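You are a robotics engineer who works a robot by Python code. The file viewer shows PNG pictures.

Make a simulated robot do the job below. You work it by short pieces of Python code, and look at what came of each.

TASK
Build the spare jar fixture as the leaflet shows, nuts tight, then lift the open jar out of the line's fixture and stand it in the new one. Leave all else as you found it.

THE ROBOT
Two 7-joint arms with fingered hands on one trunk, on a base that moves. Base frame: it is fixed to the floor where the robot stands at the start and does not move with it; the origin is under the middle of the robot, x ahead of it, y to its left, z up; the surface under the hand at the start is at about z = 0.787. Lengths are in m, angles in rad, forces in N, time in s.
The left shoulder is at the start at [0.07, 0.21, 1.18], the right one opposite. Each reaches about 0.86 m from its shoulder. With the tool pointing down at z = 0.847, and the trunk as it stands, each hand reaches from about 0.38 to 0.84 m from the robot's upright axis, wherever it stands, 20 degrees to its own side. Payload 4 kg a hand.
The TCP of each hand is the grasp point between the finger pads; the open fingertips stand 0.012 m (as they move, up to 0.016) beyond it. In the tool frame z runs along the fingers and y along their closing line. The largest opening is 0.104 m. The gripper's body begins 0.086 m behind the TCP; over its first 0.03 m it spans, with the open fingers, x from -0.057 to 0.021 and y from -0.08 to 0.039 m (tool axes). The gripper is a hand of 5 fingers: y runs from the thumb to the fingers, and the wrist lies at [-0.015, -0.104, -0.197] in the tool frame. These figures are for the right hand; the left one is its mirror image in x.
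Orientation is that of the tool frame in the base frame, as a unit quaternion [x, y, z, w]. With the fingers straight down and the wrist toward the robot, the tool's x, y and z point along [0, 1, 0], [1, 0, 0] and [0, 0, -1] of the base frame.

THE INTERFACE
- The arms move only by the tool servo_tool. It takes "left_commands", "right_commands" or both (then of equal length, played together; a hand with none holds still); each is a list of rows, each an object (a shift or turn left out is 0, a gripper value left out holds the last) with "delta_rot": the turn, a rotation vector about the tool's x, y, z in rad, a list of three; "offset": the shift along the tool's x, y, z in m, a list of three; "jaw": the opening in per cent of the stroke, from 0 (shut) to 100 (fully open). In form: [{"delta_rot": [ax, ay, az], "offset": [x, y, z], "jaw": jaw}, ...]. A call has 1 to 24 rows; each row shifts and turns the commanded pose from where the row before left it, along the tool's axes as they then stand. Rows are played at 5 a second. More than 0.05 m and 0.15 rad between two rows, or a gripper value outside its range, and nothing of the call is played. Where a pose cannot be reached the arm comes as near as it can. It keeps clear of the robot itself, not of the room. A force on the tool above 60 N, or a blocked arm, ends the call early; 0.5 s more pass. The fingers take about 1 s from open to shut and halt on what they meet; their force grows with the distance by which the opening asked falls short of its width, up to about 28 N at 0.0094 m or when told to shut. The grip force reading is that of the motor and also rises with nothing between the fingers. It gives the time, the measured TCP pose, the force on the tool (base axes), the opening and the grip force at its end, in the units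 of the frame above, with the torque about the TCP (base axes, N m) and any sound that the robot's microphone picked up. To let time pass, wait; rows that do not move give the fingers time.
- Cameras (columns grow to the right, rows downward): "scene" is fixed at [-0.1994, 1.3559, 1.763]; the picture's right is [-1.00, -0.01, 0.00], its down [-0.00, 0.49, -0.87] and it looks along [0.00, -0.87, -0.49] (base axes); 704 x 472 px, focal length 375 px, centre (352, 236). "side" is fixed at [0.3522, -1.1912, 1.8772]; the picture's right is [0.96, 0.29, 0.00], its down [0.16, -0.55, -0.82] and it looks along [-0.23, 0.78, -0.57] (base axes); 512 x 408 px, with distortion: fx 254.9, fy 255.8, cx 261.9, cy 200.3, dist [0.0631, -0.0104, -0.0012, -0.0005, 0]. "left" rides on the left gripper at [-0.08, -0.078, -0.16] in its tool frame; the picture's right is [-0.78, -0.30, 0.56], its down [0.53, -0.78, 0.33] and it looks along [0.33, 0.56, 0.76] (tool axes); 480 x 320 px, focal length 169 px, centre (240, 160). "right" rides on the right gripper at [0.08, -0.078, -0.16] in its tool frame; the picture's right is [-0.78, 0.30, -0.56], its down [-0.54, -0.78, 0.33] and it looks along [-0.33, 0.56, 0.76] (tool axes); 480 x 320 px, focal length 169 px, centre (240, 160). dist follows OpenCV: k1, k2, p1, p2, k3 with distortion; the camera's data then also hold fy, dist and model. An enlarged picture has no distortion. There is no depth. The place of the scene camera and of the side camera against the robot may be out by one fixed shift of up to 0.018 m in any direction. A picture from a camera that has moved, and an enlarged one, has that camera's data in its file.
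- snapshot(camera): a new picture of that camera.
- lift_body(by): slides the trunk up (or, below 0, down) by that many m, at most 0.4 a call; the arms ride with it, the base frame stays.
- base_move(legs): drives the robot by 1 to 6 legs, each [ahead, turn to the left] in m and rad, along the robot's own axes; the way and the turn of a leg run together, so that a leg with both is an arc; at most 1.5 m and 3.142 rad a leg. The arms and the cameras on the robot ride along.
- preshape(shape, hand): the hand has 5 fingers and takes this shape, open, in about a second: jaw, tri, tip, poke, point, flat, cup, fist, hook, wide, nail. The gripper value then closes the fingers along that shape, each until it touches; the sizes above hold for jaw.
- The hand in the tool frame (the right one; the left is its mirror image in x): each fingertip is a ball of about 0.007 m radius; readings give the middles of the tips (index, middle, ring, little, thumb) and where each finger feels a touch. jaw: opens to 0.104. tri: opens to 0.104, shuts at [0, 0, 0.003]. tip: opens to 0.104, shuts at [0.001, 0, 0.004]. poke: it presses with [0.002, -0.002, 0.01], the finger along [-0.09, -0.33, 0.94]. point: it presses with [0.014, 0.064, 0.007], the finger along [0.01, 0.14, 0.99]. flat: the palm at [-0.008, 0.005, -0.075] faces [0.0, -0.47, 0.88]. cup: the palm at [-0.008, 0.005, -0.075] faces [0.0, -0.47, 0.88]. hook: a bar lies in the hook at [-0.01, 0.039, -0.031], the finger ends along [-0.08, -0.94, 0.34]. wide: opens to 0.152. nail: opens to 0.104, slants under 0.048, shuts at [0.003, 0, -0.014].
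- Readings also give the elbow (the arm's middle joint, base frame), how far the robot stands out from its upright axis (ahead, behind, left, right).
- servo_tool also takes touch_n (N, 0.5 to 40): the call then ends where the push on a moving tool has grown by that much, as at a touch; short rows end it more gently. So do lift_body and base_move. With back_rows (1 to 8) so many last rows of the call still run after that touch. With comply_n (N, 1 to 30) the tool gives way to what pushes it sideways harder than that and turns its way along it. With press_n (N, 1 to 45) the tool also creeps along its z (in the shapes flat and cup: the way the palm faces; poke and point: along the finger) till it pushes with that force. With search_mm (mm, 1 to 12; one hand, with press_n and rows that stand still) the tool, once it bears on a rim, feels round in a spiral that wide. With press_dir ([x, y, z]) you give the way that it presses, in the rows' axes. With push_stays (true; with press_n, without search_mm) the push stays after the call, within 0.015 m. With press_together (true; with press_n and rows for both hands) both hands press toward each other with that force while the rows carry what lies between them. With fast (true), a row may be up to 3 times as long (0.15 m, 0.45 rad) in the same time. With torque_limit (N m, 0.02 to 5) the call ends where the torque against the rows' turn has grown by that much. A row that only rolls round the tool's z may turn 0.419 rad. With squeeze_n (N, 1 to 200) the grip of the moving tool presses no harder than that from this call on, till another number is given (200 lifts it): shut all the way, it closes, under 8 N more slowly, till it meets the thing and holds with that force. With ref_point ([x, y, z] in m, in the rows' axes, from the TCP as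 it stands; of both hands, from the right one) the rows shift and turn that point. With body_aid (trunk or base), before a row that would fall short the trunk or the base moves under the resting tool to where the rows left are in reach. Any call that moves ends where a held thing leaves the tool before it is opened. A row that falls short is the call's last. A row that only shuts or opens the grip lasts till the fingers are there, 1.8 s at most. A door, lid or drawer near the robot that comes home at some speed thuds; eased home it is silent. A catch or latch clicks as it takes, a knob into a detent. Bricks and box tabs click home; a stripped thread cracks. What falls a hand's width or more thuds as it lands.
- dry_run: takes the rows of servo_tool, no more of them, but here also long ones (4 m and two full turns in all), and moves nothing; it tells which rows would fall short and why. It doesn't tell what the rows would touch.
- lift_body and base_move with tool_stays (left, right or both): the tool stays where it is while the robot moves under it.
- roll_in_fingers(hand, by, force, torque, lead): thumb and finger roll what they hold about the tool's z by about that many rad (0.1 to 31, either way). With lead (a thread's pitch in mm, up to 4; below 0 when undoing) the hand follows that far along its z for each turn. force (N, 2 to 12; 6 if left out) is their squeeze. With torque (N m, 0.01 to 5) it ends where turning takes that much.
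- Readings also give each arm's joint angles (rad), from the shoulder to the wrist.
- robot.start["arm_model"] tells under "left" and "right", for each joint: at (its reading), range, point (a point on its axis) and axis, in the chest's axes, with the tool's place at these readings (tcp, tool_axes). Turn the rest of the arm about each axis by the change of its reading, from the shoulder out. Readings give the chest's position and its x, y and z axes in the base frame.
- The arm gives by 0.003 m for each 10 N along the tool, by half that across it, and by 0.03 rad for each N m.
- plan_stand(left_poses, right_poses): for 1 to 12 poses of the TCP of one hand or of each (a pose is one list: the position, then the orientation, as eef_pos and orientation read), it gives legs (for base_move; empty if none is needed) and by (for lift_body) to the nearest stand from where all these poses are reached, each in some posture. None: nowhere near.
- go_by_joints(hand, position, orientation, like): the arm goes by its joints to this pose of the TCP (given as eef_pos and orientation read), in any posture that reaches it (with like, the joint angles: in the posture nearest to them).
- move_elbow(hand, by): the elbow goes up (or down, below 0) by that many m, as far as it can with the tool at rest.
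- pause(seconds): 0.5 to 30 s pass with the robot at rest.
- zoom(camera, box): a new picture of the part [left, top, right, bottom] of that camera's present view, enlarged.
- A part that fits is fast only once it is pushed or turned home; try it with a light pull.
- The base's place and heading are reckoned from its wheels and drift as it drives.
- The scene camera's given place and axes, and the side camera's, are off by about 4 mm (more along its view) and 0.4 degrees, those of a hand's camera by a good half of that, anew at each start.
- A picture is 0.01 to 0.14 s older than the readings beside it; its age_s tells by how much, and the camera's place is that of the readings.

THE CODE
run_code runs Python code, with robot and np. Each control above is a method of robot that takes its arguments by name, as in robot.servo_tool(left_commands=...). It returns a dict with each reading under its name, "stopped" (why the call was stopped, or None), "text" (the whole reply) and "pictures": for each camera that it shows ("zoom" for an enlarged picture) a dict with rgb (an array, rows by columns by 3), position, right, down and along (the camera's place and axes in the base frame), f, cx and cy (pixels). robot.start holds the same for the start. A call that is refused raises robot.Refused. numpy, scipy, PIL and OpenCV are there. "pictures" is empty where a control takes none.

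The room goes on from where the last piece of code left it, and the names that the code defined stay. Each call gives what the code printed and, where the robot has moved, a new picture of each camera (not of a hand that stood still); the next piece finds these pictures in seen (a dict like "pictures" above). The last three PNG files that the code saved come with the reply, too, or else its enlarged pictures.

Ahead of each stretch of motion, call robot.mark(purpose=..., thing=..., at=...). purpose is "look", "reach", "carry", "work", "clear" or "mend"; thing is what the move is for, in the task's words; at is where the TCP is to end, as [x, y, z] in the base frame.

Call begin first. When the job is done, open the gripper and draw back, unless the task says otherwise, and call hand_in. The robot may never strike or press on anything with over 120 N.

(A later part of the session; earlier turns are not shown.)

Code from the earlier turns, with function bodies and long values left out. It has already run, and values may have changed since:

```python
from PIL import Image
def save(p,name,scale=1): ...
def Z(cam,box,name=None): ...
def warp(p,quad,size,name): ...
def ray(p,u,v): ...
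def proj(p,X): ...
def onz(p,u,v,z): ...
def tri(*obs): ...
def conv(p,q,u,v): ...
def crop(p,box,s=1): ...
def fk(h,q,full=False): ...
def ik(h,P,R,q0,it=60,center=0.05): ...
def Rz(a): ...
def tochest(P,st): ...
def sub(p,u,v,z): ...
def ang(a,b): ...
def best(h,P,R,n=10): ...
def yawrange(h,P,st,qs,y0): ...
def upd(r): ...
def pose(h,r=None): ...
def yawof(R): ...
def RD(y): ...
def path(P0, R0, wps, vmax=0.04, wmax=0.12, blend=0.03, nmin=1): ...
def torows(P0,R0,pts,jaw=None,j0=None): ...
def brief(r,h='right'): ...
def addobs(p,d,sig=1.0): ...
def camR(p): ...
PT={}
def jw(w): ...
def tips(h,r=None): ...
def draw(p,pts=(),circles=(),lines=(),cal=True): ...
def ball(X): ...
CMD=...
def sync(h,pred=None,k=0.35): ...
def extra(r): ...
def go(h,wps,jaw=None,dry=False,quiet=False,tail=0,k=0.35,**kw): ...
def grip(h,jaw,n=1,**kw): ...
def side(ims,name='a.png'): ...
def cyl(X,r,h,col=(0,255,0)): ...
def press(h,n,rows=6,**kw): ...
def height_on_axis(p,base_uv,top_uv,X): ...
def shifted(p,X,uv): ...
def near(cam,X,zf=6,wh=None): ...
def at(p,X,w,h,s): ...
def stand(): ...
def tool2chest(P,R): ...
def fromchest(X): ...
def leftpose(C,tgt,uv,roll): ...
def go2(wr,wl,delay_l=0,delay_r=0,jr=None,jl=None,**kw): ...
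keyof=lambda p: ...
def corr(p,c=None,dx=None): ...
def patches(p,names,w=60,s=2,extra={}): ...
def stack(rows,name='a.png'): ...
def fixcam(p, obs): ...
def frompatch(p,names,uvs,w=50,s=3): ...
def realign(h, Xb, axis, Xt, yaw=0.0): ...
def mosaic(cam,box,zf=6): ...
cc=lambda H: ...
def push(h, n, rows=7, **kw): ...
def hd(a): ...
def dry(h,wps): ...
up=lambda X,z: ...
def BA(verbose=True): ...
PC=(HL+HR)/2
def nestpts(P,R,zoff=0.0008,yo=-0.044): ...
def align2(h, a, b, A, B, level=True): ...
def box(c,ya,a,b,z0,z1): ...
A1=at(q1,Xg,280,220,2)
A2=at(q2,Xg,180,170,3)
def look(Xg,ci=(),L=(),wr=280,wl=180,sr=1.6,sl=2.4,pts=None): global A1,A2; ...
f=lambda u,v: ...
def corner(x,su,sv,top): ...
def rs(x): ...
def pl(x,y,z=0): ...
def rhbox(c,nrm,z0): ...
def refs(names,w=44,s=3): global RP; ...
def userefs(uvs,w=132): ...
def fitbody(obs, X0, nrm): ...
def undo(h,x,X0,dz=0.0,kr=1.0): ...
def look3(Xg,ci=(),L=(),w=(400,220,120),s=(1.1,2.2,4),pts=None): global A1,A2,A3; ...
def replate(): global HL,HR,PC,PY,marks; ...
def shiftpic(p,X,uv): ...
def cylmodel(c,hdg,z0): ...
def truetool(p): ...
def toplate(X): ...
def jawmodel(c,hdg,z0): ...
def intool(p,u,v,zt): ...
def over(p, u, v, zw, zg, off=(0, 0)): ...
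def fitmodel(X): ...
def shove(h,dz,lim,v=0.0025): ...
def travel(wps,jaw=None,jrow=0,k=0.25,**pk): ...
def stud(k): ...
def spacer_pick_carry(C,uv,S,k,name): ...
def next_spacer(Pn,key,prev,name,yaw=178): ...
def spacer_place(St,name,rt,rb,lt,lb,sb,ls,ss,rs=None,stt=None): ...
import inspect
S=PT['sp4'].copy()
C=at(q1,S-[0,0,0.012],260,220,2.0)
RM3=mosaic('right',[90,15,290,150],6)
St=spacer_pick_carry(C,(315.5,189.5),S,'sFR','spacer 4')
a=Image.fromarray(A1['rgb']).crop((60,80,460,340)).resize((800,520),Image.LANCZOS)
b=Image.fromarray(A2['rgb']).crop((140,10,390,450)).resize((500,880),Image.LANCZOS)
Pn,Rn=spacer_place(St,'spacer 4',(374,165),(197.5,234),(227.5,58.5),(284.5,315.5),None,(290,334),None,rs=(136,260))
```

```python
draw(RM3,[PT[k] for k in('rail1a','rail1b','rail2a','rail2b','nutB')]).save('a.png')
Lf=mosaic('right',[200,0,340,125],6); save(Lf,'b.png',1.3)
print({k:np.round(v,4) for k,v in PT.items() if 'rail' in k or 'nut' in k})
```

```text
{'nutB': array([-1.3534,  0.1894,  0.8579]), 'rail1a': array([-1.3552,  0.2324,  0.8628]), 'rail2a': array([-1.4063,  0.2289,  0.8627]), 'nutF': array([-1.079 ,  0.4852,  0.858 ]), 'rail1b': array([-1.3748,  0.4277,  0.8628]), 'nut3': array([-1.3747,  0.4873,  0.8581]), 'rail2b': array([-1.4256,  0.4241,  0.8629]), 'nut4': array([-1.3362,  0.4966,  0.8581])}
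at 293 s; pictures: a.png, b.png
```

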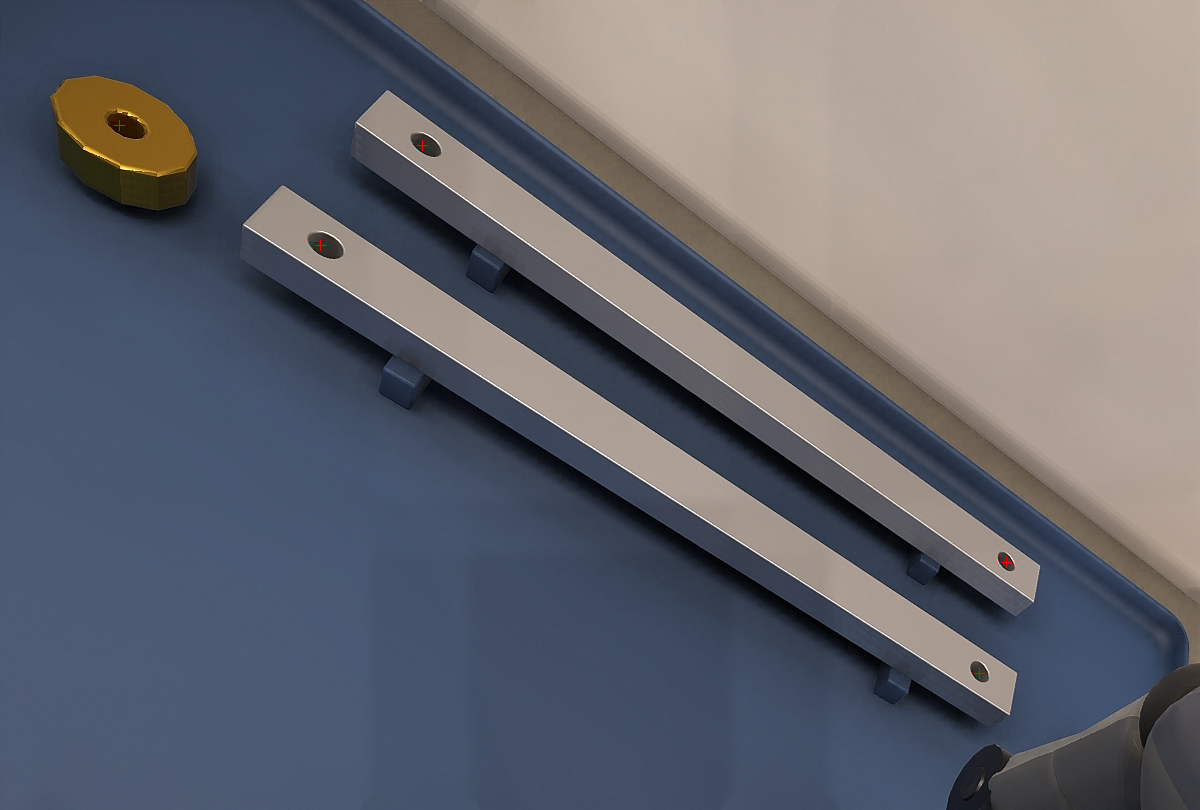

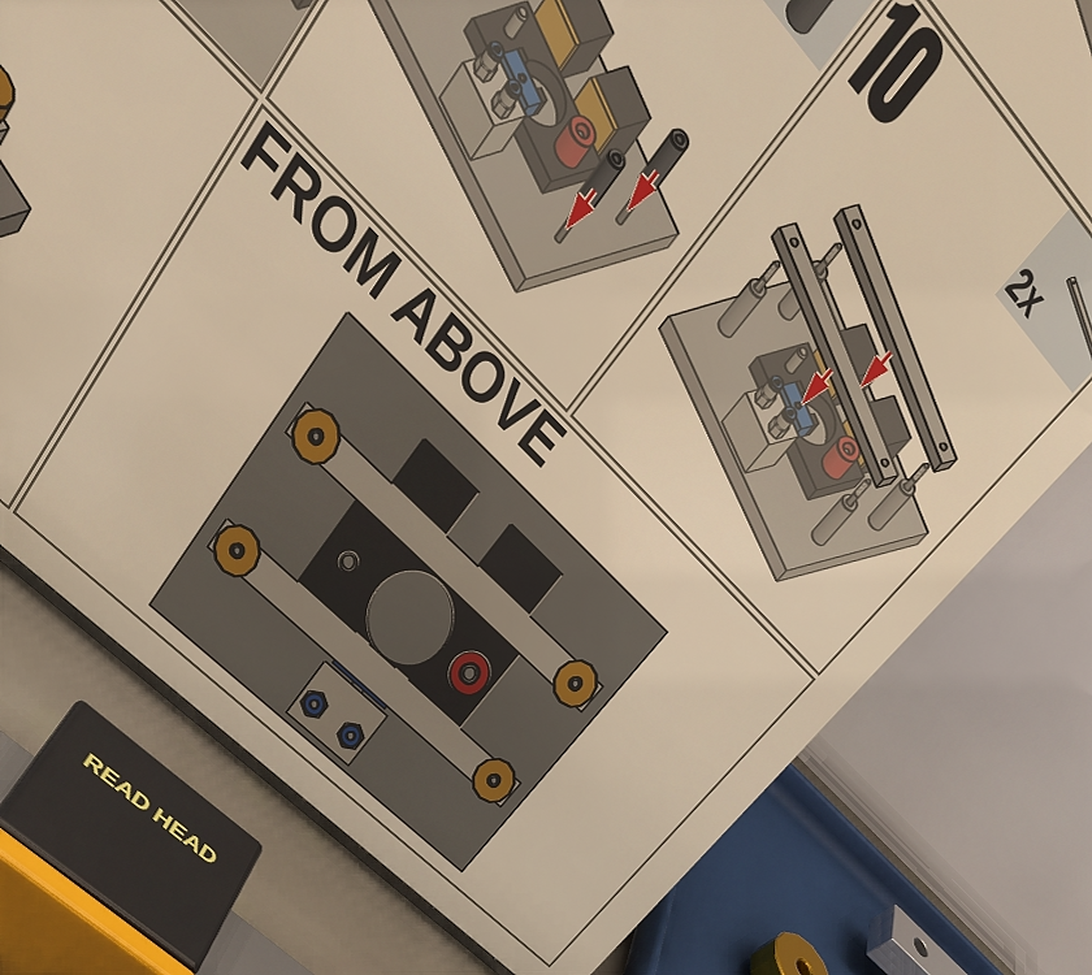

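```python
q=corr(RM3); zt=0.8628
cs=[onz(q,u+.5,v+.5,zt) for u,v in[(244,224),(283,185),(1017,672),(1010,714)]]
print(np.round(cs,4)); print([round(1000*np.linalg.norm(cs[i]-cs[(i+1)%4]),1) for i in range(4)])
for z in (0.8548,0.8528,0.8508): print(z,proj(q,up(cs[0],z)),proj(q,up(cs[3],z)))
hs=[onz(q,u+.5,v+.5,zt) for u,v in[(325,245),(979.5,671),(425.5,145),(1006,561.5)]]
print(np.round(hs,4),np.linalg.norm(hs[0]-hs[1]),np.linalg.norm(hs[2]-hs[3]))
C=crop(RM3,[230,170,430,330],3); D=crop(RM3,[900,600,1060,760],3)
side([draw(C,[],[(hs[0],0.0036)]),draw(D,[],[(hs[1],0.0036)])])
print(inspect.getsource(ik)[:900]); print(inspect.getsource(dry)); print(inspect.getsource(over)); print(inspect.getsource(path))
```

```text
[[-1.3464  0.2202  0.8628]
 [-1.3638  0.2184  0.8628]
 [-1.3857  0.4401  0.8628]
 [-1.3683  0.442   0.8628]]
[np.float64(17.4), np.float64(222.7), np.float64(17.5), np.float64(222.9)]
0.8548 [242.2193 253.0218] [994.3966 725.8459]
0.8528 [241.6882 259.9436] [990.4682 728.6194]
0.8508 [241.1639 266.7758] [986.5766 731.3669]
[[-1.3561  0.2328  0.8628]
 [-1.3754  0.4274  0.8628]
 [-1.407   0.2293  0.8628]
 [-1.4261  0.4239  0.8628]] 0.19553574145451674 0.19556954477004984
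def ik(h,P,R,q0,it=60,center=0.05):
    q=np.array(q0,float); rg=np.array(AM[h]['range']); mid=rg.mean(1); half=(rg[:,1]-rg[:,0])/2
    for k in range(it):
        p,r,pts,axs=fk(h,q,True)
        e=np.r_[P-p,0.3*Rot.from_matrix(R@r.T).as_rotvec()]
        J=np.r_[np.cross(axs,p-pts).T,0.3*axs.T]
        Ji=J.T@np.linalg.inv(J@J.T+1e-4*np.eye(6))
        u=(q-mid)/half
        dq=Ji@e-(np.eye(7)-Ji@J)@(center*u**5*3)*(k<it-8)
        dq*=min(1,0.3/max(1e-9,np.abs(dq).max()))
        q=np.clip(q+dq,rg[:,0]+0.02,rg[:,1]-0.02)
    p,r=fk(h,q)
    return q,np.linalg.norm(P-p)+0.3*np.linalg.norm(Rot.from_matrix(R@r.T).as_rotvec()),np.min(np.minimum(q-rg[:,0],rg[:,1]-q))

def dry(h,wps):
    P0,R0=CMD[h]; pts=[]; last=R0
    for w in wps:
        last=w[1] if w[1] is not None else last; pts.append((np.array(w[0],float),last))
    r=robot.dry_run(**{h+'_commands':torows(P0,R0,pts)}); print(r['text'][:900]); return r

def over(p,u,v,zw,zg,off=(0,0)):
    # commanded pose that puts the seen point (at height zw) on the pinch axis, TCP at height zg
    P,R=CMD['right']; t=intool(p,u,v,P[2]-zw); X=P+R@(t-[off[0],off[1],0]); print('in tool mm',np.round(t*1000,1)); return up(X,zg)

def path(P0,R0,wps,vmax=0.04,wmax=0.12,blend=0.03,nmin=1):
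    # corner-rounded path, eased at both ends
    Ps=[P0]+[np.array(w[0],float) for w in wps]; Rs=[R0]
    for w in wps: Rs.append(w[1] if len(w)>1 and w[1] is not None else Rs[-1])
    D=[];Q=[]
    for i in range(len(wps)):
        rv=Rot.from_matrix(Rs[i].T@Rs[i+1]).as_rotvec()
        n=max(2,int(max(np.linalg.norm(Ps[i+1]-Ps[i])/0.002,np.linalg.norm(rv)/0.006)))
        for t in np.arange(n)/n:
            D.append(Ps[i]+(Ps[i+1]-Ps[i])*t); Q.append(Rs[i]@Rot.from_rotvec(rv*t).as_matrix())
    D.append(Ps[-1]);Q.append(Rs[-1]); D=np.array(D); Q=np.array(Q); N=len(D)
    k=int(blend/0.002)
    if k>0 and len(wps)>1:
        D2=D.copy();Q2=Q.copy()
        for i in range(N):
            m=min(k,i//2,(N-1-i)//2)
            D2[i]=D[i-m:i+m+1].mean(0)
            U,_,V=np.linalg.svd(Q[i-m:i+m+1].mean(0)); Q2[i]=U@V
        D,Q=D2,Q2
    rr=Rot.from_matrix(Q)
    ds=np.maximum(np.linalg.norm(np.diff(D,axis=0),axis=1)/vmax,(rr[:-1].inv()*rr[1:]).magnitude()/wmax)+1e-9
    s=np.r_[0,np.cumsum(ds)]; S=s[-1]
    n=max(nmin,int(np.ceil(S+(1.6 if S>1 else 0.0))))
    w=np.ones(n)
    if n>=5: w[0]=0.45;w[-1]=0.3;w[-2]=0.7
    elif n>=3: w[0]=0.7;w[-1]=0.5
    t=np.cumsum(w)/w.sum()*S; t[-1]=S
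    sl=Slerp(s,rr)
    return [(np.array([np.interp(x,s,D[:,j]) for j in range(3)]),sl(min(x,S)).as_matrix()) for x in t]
at 293 s; pictures: a.png
```

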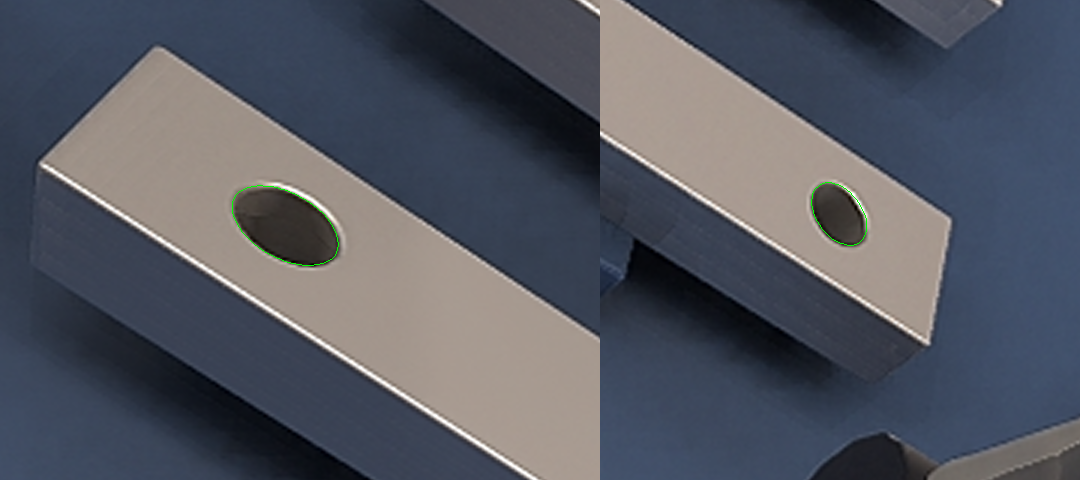

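```python
save(crop(RM3,[300,0,1200,810],1.2),'a.png')
m2=(hs[2]+hs[3])/2; m1=(hs[0]+hs[1])/2; ax=(hs[3]-hs[2]); ax/=np.linalg.norm(ax); nb=np.array([-ax[1],ax[0],0]); print(m1,m2,np.degrees(np.arctan2(ax[1],ax[0])),nb)
for nm,uv,z in [('wall',(422,0),0.840),('wall',(1200,600),0.840),('wall',(800,292),0.840),('rim',(365,0),0.854),('rim',(1165,607),0.854)]:
    X=onz(q,*uv,z); print(nm,np.round(X,4),round(1000*(X-m2)@nb,1))
yawR=np.degrees(np.arctan2(nb[1],nb[0]))%360; print(yawR)
dry('right',[(up(Pn,0.965),None),(up(m1,0.95),RD(yawR)),(up(m1,0.862),None),(up(m2,0.95),None),(up(m2,0.862),None)])
```

```text
[-1.3658  0.3301  0.8628] [-1.4165  0.3266  0.8628] 95.60359224883186 [-0.9952 -0.0976  0.    ]
wall [-1.4883  0.1879  0.84  ] 85.0
wall [-1.5232  0.5296  0.84  ] 86.4
wall [-1.5019  0.3229  0.84  ] 85.3
rim [-1.4503  0.1896  0.854 ] 47.0
rim [-1.48    0.5002  0.854 ] 46.3
185.60359224883183
every row is in reach
right fingertips at the last pose, as now bent (base frame): [[-1.424, 0.317, 0.857], [-1.428, 0.335, 0.858], [-1.415, 0.352, 0.927], [-1.415, 0.364, 0.933], [-1.404, 0.328, 0.859]]
at 293 s; pictures: scene, side, a.png
```

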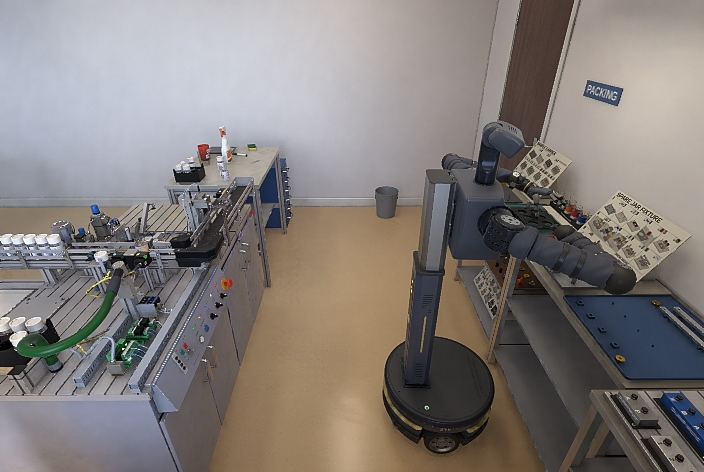

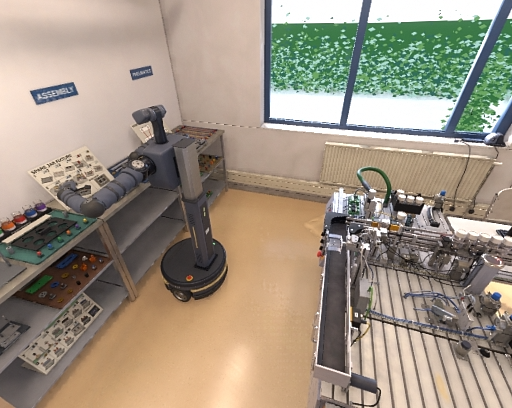

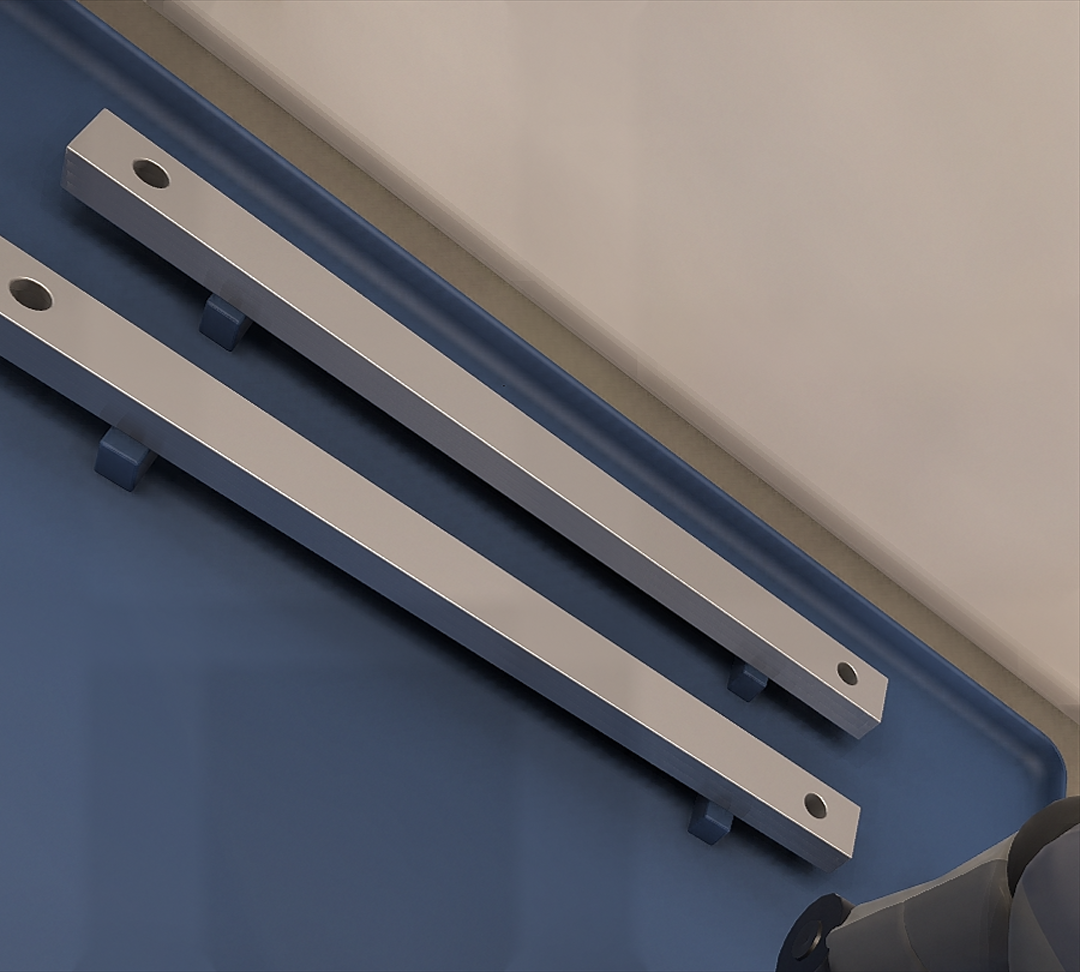

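```python
robot.mark(purpose='clear',thing='spacer 4',at=up(Pn,0.955).tolist())
r=go('right',[(up(Pn,0.8935),None)],jaw=jw(0.032),tail=1,quiet=True,k=0)
robot.mark(purpose='reach',thing='rail 1',at=up(m1,0.862).tolist())
r=travel([(up(Pn,0.965),None),(up(m1,0.955)+[0.025,-0.025,0],RD(yawR)),(up(m1,0.888),None)],k=0.3,blend=0.016)
Q1=mosaic('right',[60,70,330,260],4)
def railbox(a,b,t=0.010):
    u=(b-a)/np.linalg.norm(b-a); n=np.cross([0,0,1],u); n/=np.linalg.norm(n); w=np.cross(u,n)
    c=[a-0.014*u-0.009*n,b+0.014*u-0.009*n,b+0.014*u+0.009*n,a-0.014*u+0.009*n]
    return [c+[c[0]],[c[0],c[0]-t*w,c[1]-t*w,c[1]]]
draw(Q1,[],[(h_,0.0036) for h_ in hs],railbox(hs[0],hs[1])+railbox(hs[2],hs[3])).save('a.png')
```

```text
t=297.7 right P=[-1.366   0.3297  0.8896] yaw=185.59 tilt=0.11 F=[0.2, 0.0, -0.2] M=[0.07, -0.02, -0.06] w=0.0324 g=0.1 stop=None
   err [-0.2 -0.4  1.6] []
at 298 s; pictures: scene, right, side, a.png
```

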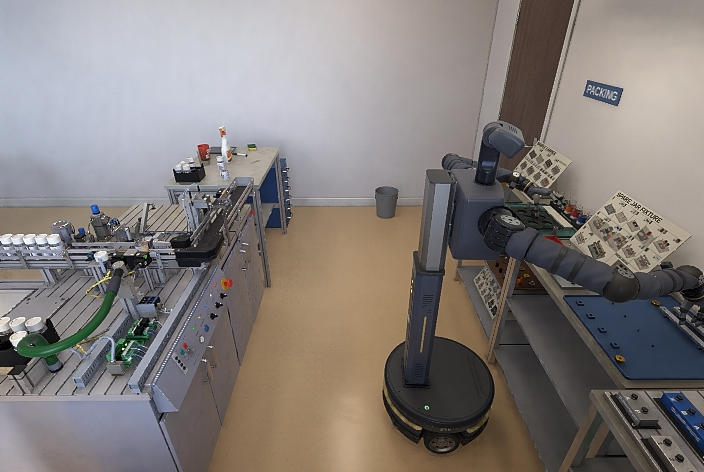

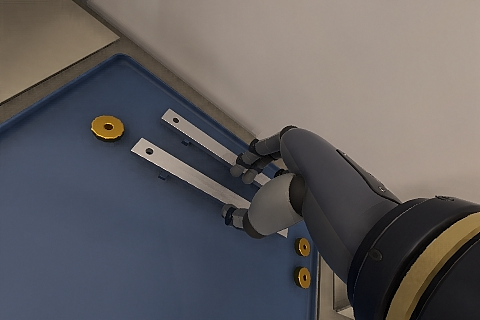

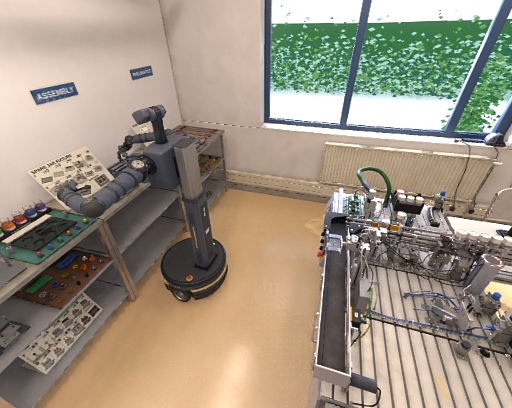

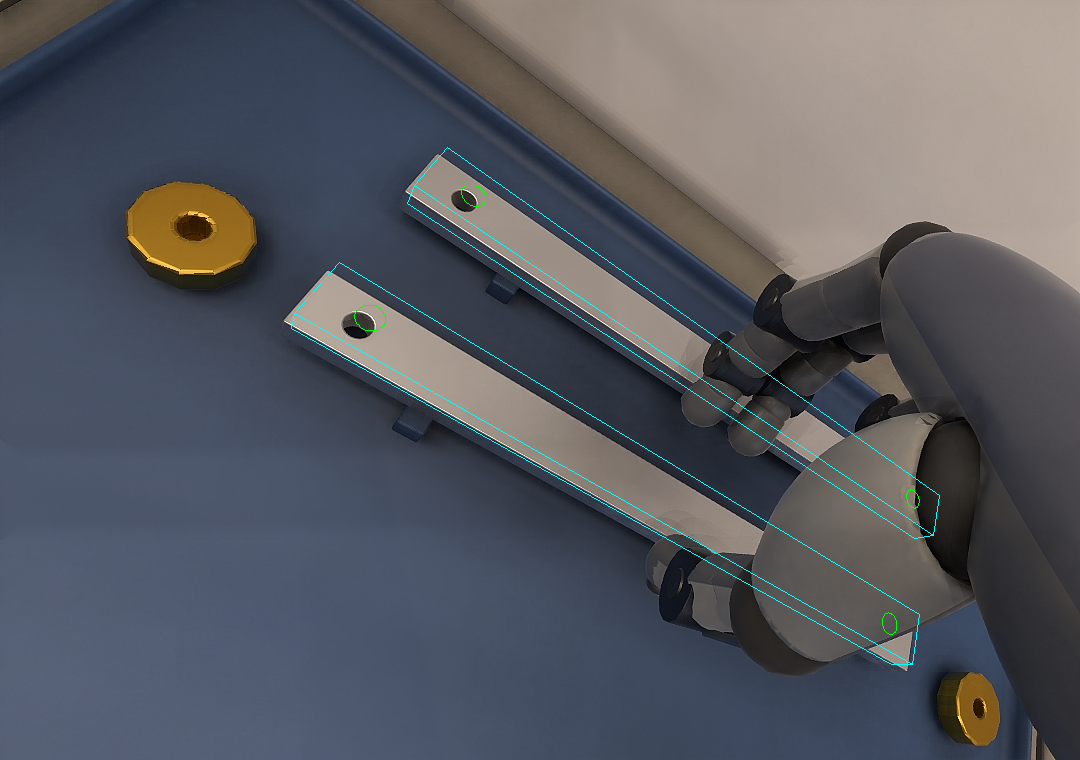

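```python
q=corr(Q1); Ph,Rh=pose('right')
ha=onz(q,359.5,324.5,0.8628); print('hole in tool',np.round(Rh.T@(ha-Ph)*1000,1))
cr=onz(q,909,666,0.8628); print('corner in tool',np.round(Rh.T@(cr-Ph)*1000,1))
P,R=CMD['right']; G=up(P+R@np.array([0,-0.0015,0]),0.8612)
r=go('right',[(up(G,0.878),None),(G,None)],vmax=0.009,k=0.0,blend=0.004)
r=grip('right',0,squeeze_n=16)
Q2=mosaic('right',[60,70,330,260],4); save(Q2,'a.png')
```

```text
hole in tool [98.6 -3.4 26.7]
corner in tool [-110.1  -10.1   27. ]
t=299.1 right P=[-1.3628  0.331   0.8617] yaw=185.59 tilt=0.00 F=[-0.3, 0.0, 0.8] M=[-0.04, 0.04, 0.02] w=0.0324 g=0.1 stop=None
   err mm [1.6 0.9 0.5] rot [-0.03  0.02 -0.01] ['right_touch: [-, [-0.0095, 0.0432, -0.0016], -, -, -]']
t=300.6 right P=[-1.3631  0.331   0.8614] yaw=185.59 tilt=0.11 F=[-0.1, 0.2, -0.2] M=[0.0, 0.01, -0.01] w=0.0135 g=16.6 stop=None
    [0.0082, 0.0125, 0.0042] [0.0001, -0.016, 0.0016] ['left_mean force: [0.15, -0.17, 0.05]', 'right_mean force: [0.13, 0.14, 0.07]', 'right_touch: [[0.0089, 0.0071, 0.0042], [-0.0096, 0.0068, 0.0027], -, -, [0.0005, -0.0113, 0.0035]]']
at 301 s; pictures: scene, right, side, a.png
```

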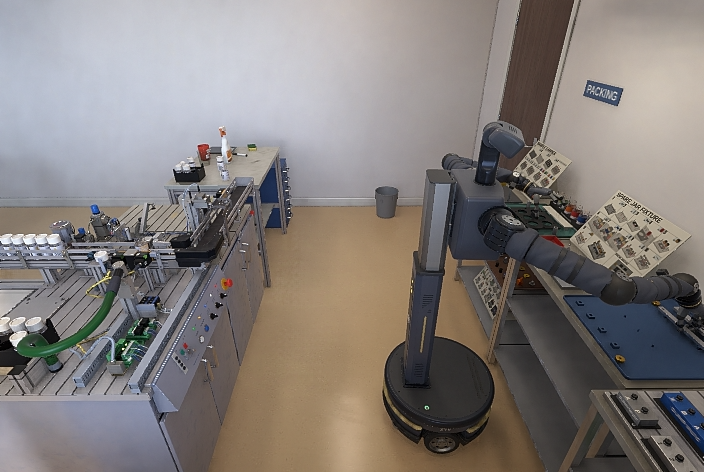

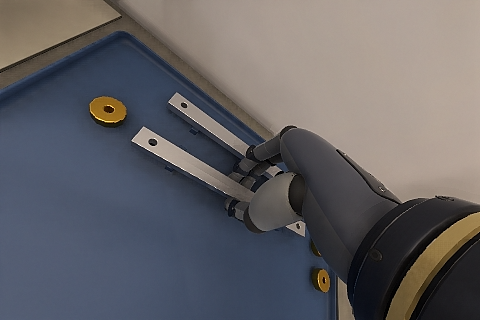

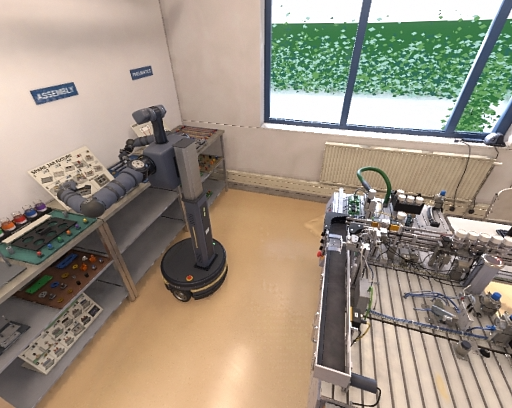

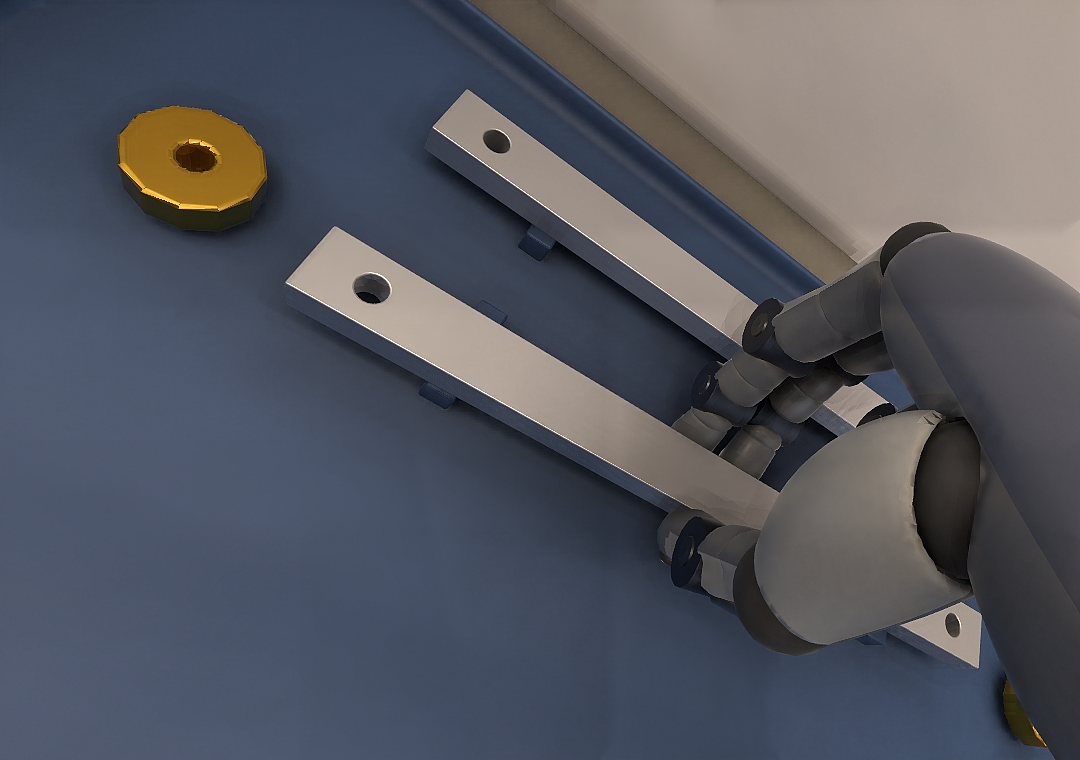

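```python
ta=intool(Q2,372,288,-0.0014); tb=intool(Q2,952.5,625,-0.0014); print(np.round(ta*1000,1),np.round(tb*1000,1),np.linalg.norm(ta-tb))
def railpose(ta,tb,A,B,h):
    # hand pose (upright) that puts the tool points ta,tb over A,B, rail top h above the stud tops
    a=np.degrees(np.arctan2(*(B-A)[1::-1])); R0=RD(180); d=R0@(tb-ta); a0=np.degrees(np.arctan2(d[1],d[0])); R=RD(180+a-a0)
    M=(A+B)/2+[0,0,h]; return M-R@((ta+tb)/2),R
SA,SB=stud('sBL'),stud('sBR')
T,Rw=railpose(ta,tb,SA,SB,0.010+0.006); print(T,np.degrees(np.arctan2(Rw[1,1],Rw[0,1]))%360)
robot.mark(purpose='carry',thing='rail 1',at=up(T,0.9085).tolist())
r=go('right',[(up(G,0.93),None),(np.array([-1.20,0.23,0.975]),None),(up(T,0.975),Rw),(T,None)],blend=0.02,k=0.0)
Q3=mosaic('right',[60,70,330,260],4)
ci=[(s_,0.002,(255,0,0)) for s_ in(SA,SB,stud('sFL'),stud('sFR'))]+[(s_+[0,0,0.016],0.0036) for s_ in(SA,SB)]
LB=railbox(SA+[0,0,0.016],SB+[0,0,0.016])
draw(Q3,[],ci,LB).save('a.png')
Q4=mosaic('left',[60,40,360,240],4); draw(Q4,[],ci,LB).save('b.png')
```

```text
[96.7 -3.4 -1.4] [-101.5    1.2   -1.4] 0.198320235051954
[-1.1531 -0.0124  0.9404] 184.49049376577707
t=304.1 right P=[-1.1536 -0.0134  0.9401] yaw=184.46 tilt=0.34 F=[-0.1, 0.0, -1.1] M=[0.0, -0.01, -0.01] w=0.0124 g=16.3 stop=None
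   err mm [-0.5 -1.  -0.3] rot [ 0.25 -0.23 -0.03] ['right_touch: [[0.0082, 0.0074, 0.0049], [-0.0086, 0.0084, 0.0036], -, -, [-0.0003, -0.0106, 0.0023]]']
at 304 s; pictures: scene, right, side, a.png, b.png
```

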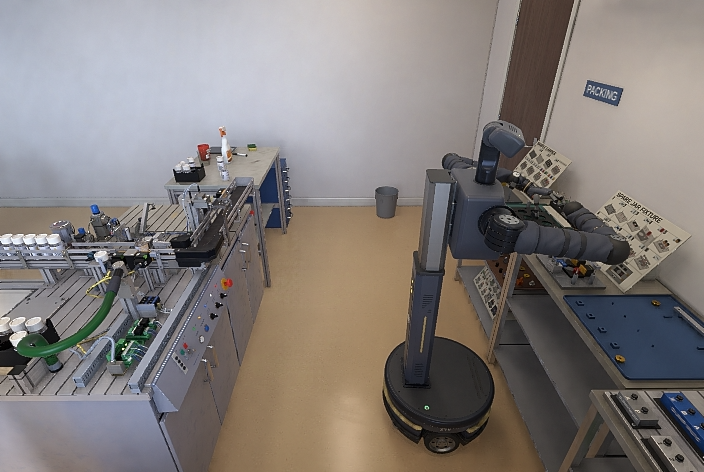

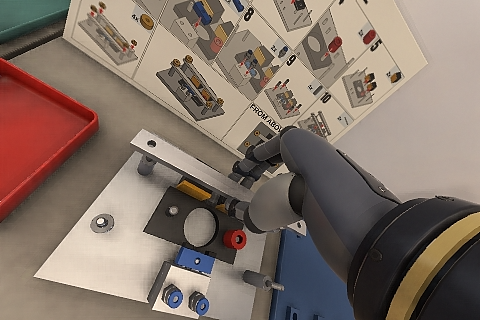

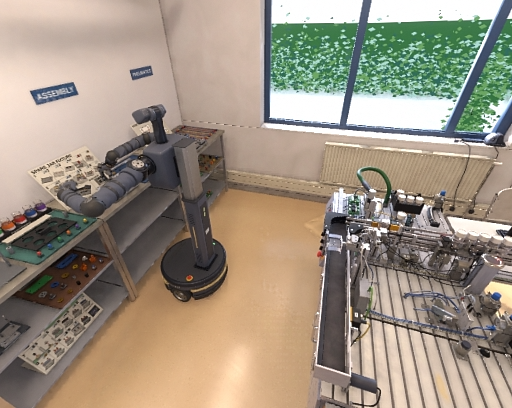

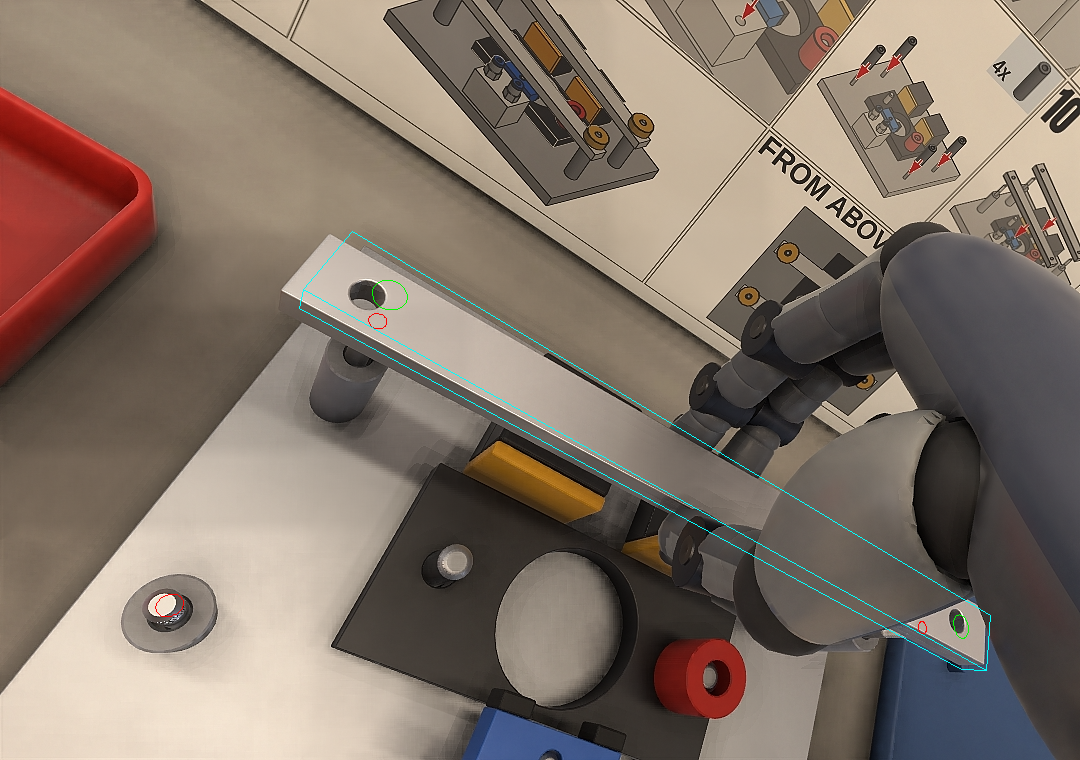

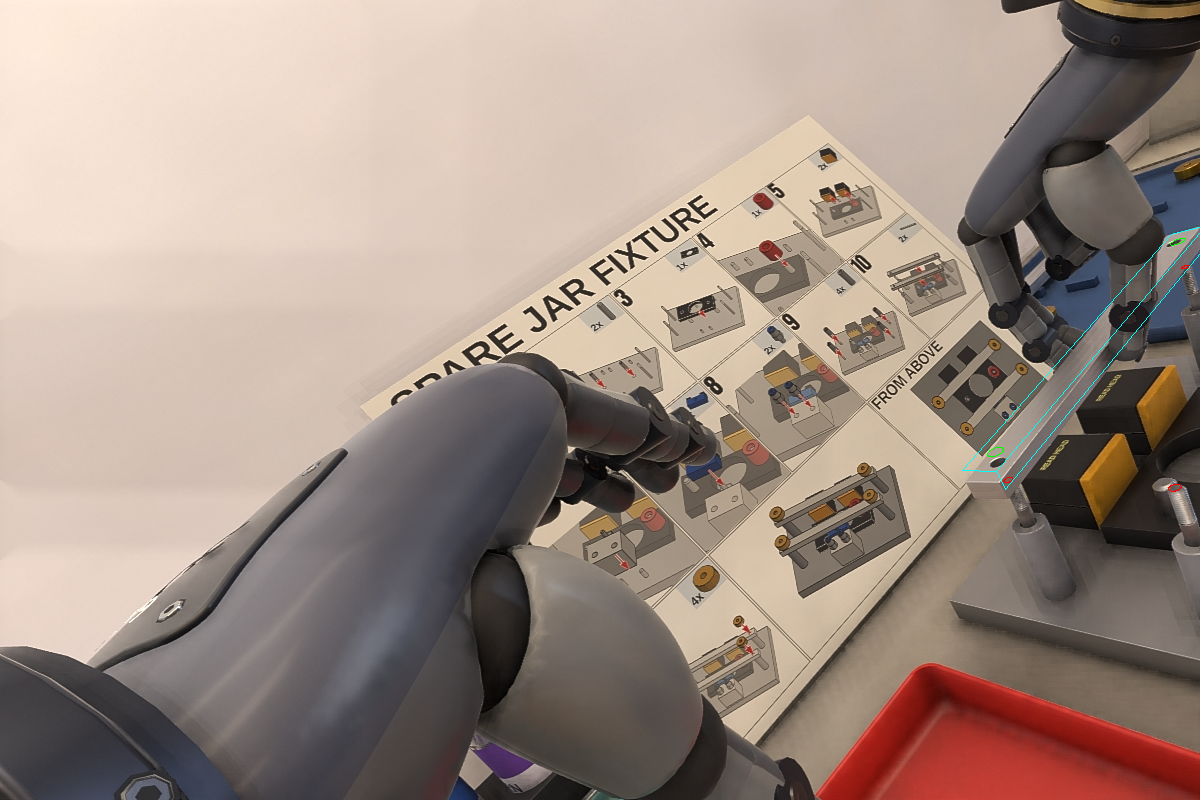

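```python
QR=mosaic('right',[80,110,320,310],6); QL=mosaic('left',[280,80,420,200],6)
SFL,SFR=stud('sFL'),stud('sFR')
ci=[(s_,0.002,(255,0,0)) for s_ in(SA,SB,SFL,SFR)]+[(s_+[0,0,0.016],0.0036) for s_ in(SA,SB)]+[(up(s_,PC[2]+0.044),0.008,(255,255,0)) for s_ in(SA,SB,SFL,SFR)]+[(up(s_,PC[2]),0.008,(255,255,0)) for s_ in(SA,SB,SFL,SFR)]
CR_=[at(QR,SA-[0,0,0.005],220,260,2),at(QR,SB-[0,0,0.01],220,260,2),at(QR,SFL-[0,0,0.01],160,260,2),at(QR,SFR-[0,0,0.01],200,260,2)]
CL_=[at(QL,SA-[0,0,0.005],160,200,2.6),at(QL,SB-[0,0,0.002],130,160,3.25),at(QL,SFL-[0,0,0.01],130,200,2.6),at(QL,SFR-[0,0,0.01],100,160,3.25)]
side([draw(c,[],ci) for c in CR_],'a.png'); side([draw(c,[],ci) for c in CL_],'b.png')
print(np.cumsum([c['rgb'].shape[1] for c in CR_]),np.cumsum([c['rgb'].shape[1] for c in CL_]))
```

```text
[ 440  880 1200 1600] [ 416  838 1176 1501]
at 304 s; pictures: a.png, b.png
```

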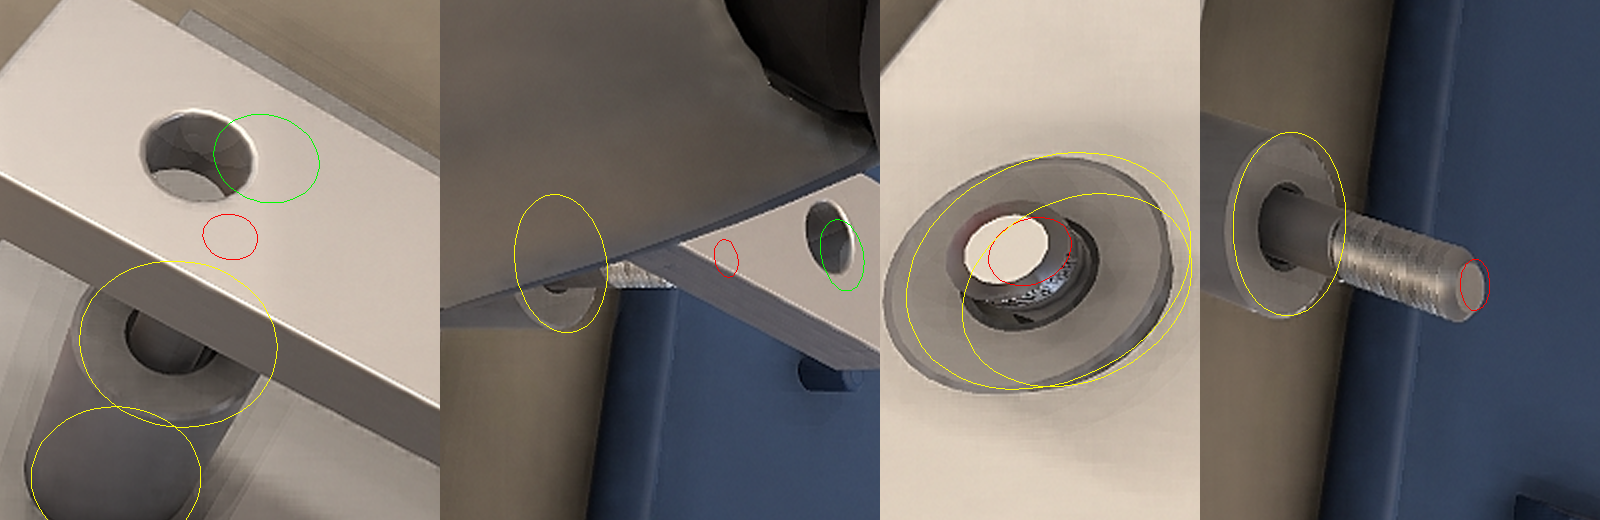

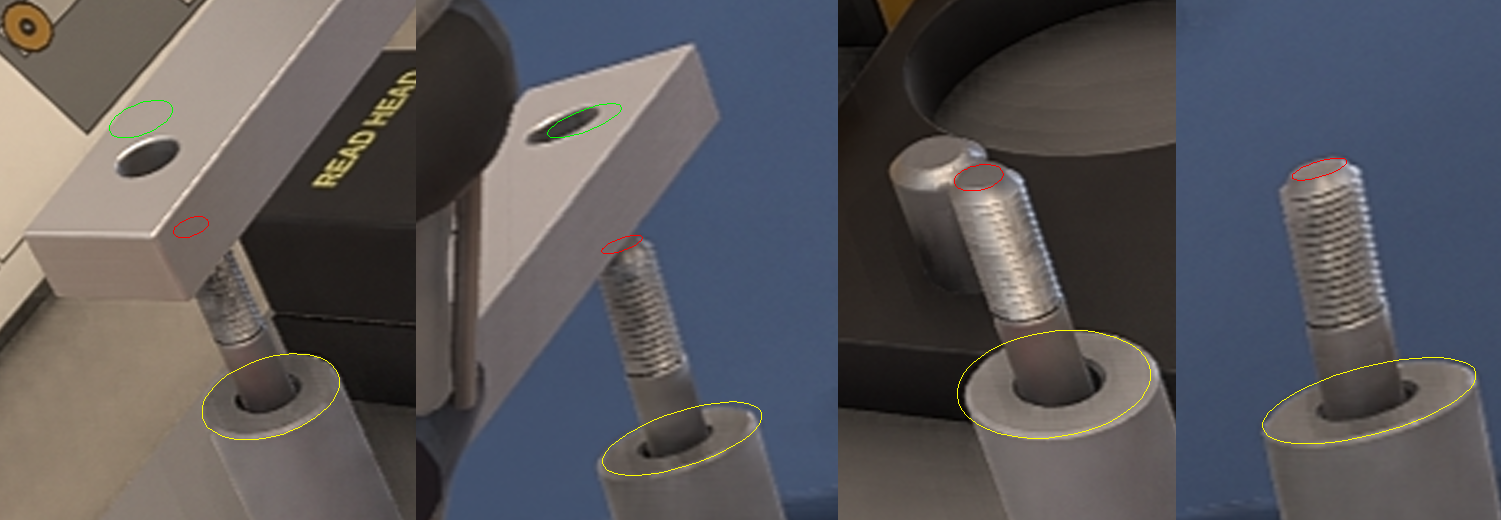

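```python
def unc(c,p,u,v):
    # pixel of crop c -> pixel of parent p
    k=p['f']/c['f']; return ((u+.5-c['cx'])*k+p['cx']-.5,(v+.5-c['cy'])*k+p['cy']-.5)
fixcam(QR,[(SFL,*unc(CR_[2],QR,127,247)),(SFR,*unc(CR_[3],QR,270,286)),(up(SA,PC[2]),*unc(CR_[0],QR,108,472)),(up(SB,PC[2]+0.044),*unc(CR_[1],QR,116,262))])
f=lambda B,uv:(corr(B),uv[0]+.5,uv[1]+.5)
ha,e1=tri(f(CR_[0],(198,156)),f(CL_[0],(148,157))); hb,e2=tri(f(CR_[1],(389,237)),f(CL_[1],(148,124)))
print(toplate(ha)-toplate(SA),np.round(e1,4),toplate(hb)-toplate(SB),np.round(e2,4),np.linalg.norm(ha-hb),np.linalg.norm(SA-SB))
ci2=ci+[(ha,0.0036,(255,0,255)),(hb,0.0036,(255,0,255))]
side([draw(c,[],ci2,railbox(ha,hb)) for c in CR_],'a.png'); side([draw(c,[],ci2,railbox(ha,hb)) for c in CL_],'b.png')
```

```text
fix right [-0.3  1.  -0.5  0.6 -0.   0.4] rms 0.29
[-3.  -1.3 12.8] [0.0001 0.0001] [-3.5  0.4 17.5] [0. 0.] 0.19551212166144333 0.1959643064146418
at 304 s; pictures: a.png, b.png
```

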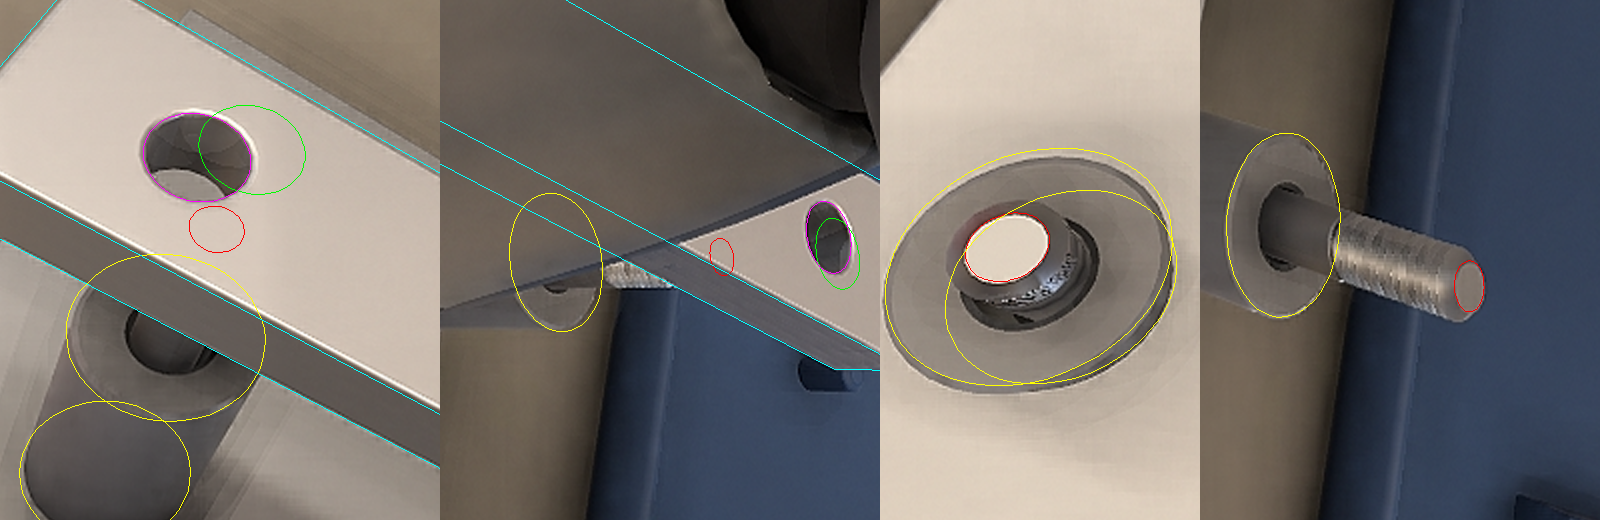

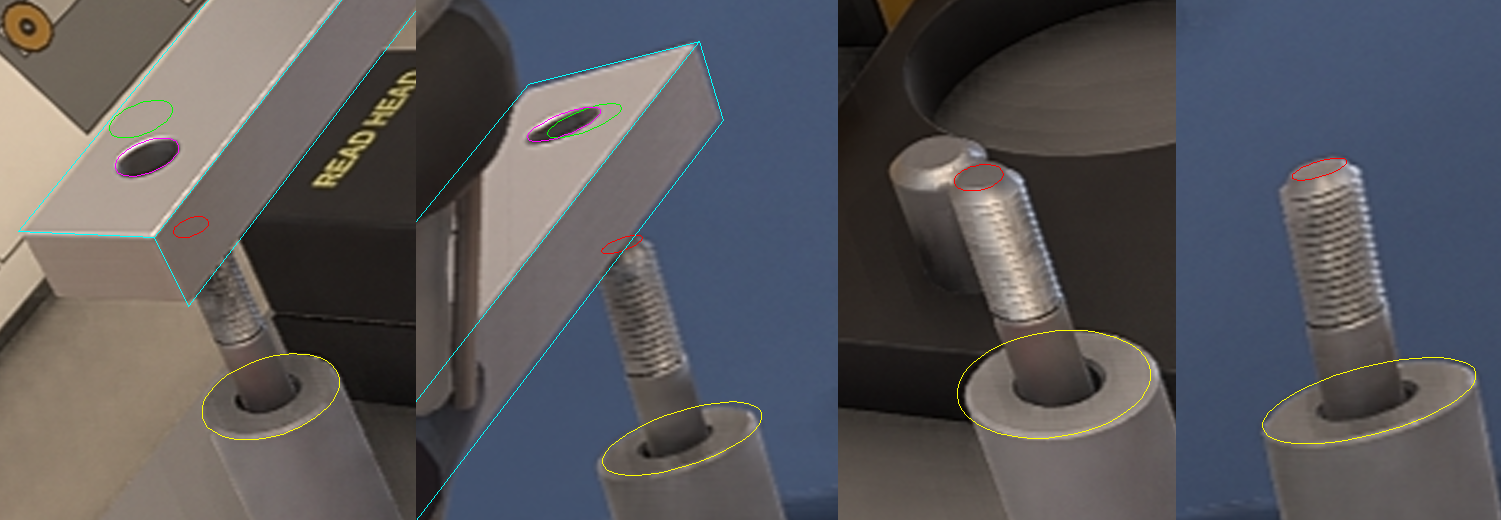

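```python
Pn,Rn=align2('right',ha,hb,SA,SB)
zt=(ha[2]+hb[2])/2; drop=zt-(PC[2]+0.054); print(drop)
robot.mark(purpose='work',thing='rail 1',at=(Pn-[0,0,drop]).tolist())
r=go('right',[(Pn,Rn),(Pn+[0,0,-0.012],None)],vmax=0.003,touch_n=3.5,blend=0,k=0)
if not r['stopped']:
    r=go('right',[(Pn+[0,0,-drop-0.0015],None)],vmax=0.005,touch_n=6,blend=0,k=0)
print('dz',pose('right')[0][2]-Pn[2])
def raillook(SA,SB,h=-0.016):
    global QR,QL,CR_,CL_
    QR=mosaic('right',[80,110,320,310],6); QL=mosaic('left',[280,80,420,200],6)
    ci=[(s_,0.002,(255,0,0)) for s_ in(SA,SB)]+[(s_+[0,0,h],0.0036) for s_ in(SA,SB)]
    CR_=[at(QR,SA-[0,0,0.015],220,260,1.7),at(QR,SB-[0,0,0.015],220,260,1.7)]; CL_=[at(QL,SA-[0,0,0.015],180,200,2.2),at(QL,SB-[0,0,0.012],150,160,2.7)]
    side([draw(c,[],ci,railbox(SA+[0,0,h],SB+[0,0,h])) for c in CR_+CL_],'a.png'); print(np.cumsum([c['rgb'].shape[1] for c in CR_+CL_]))
raillook(SA,SB)
```

```text
shift [-0.8  3.2  0. ] turn [-1.36 -0.14 -0.49]
0.03132398663990066
t=305.8 right P=[-1.1531 -0.0106  0.9266] yaw=183.81 tilt=1.24 F=[-0.3, 0.1, -0.6] M=[-0.01, 0.02, -0.03] w=0.0126 g=16.6 stop=None
   err mm [ 0.7 -1.4 -1.7] rot [ 0.15 -0.16 -0.19] ['right_touch: [[0.0092, 0.0065, 0.0037], [-0.009, 0.0072, 0.0042], -, -, [-0.0001, -0.0109, 0.0025]]']
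t=307.6 right P=[-1.1543 -0.0104  0.9116] yaw=183.81 tilt=1.24 F=[-0.2, -0.4, -1.2] M=[-0.02, 0.02, 0.02] w=0.0126 g=15.6 stop=stopped in row 6 (right hand): the force on the tool changed by as much as was asked; the commanded pose now lies on the row's line, as far along as the tool got
   err mm [-0.5 -1.2  4.1] rot [ 0.15 -0.16 -0.19] ['right_touch: [[0.009, 0.0077, 0.0034], [-0.0092, 0.0072, 0.0047], -, -, [0.0009, -0.0115, 0.0023]]', "stopped in row 6 (right hand): the force on the tool changed by as much as was asked; the commanded pose now lies on the row's line, as far along as the tool got"]
dz -0.028742974977677305
[ 374  748 1144 1549]
at 308 s; pictures: scene, right, side, a.png
```

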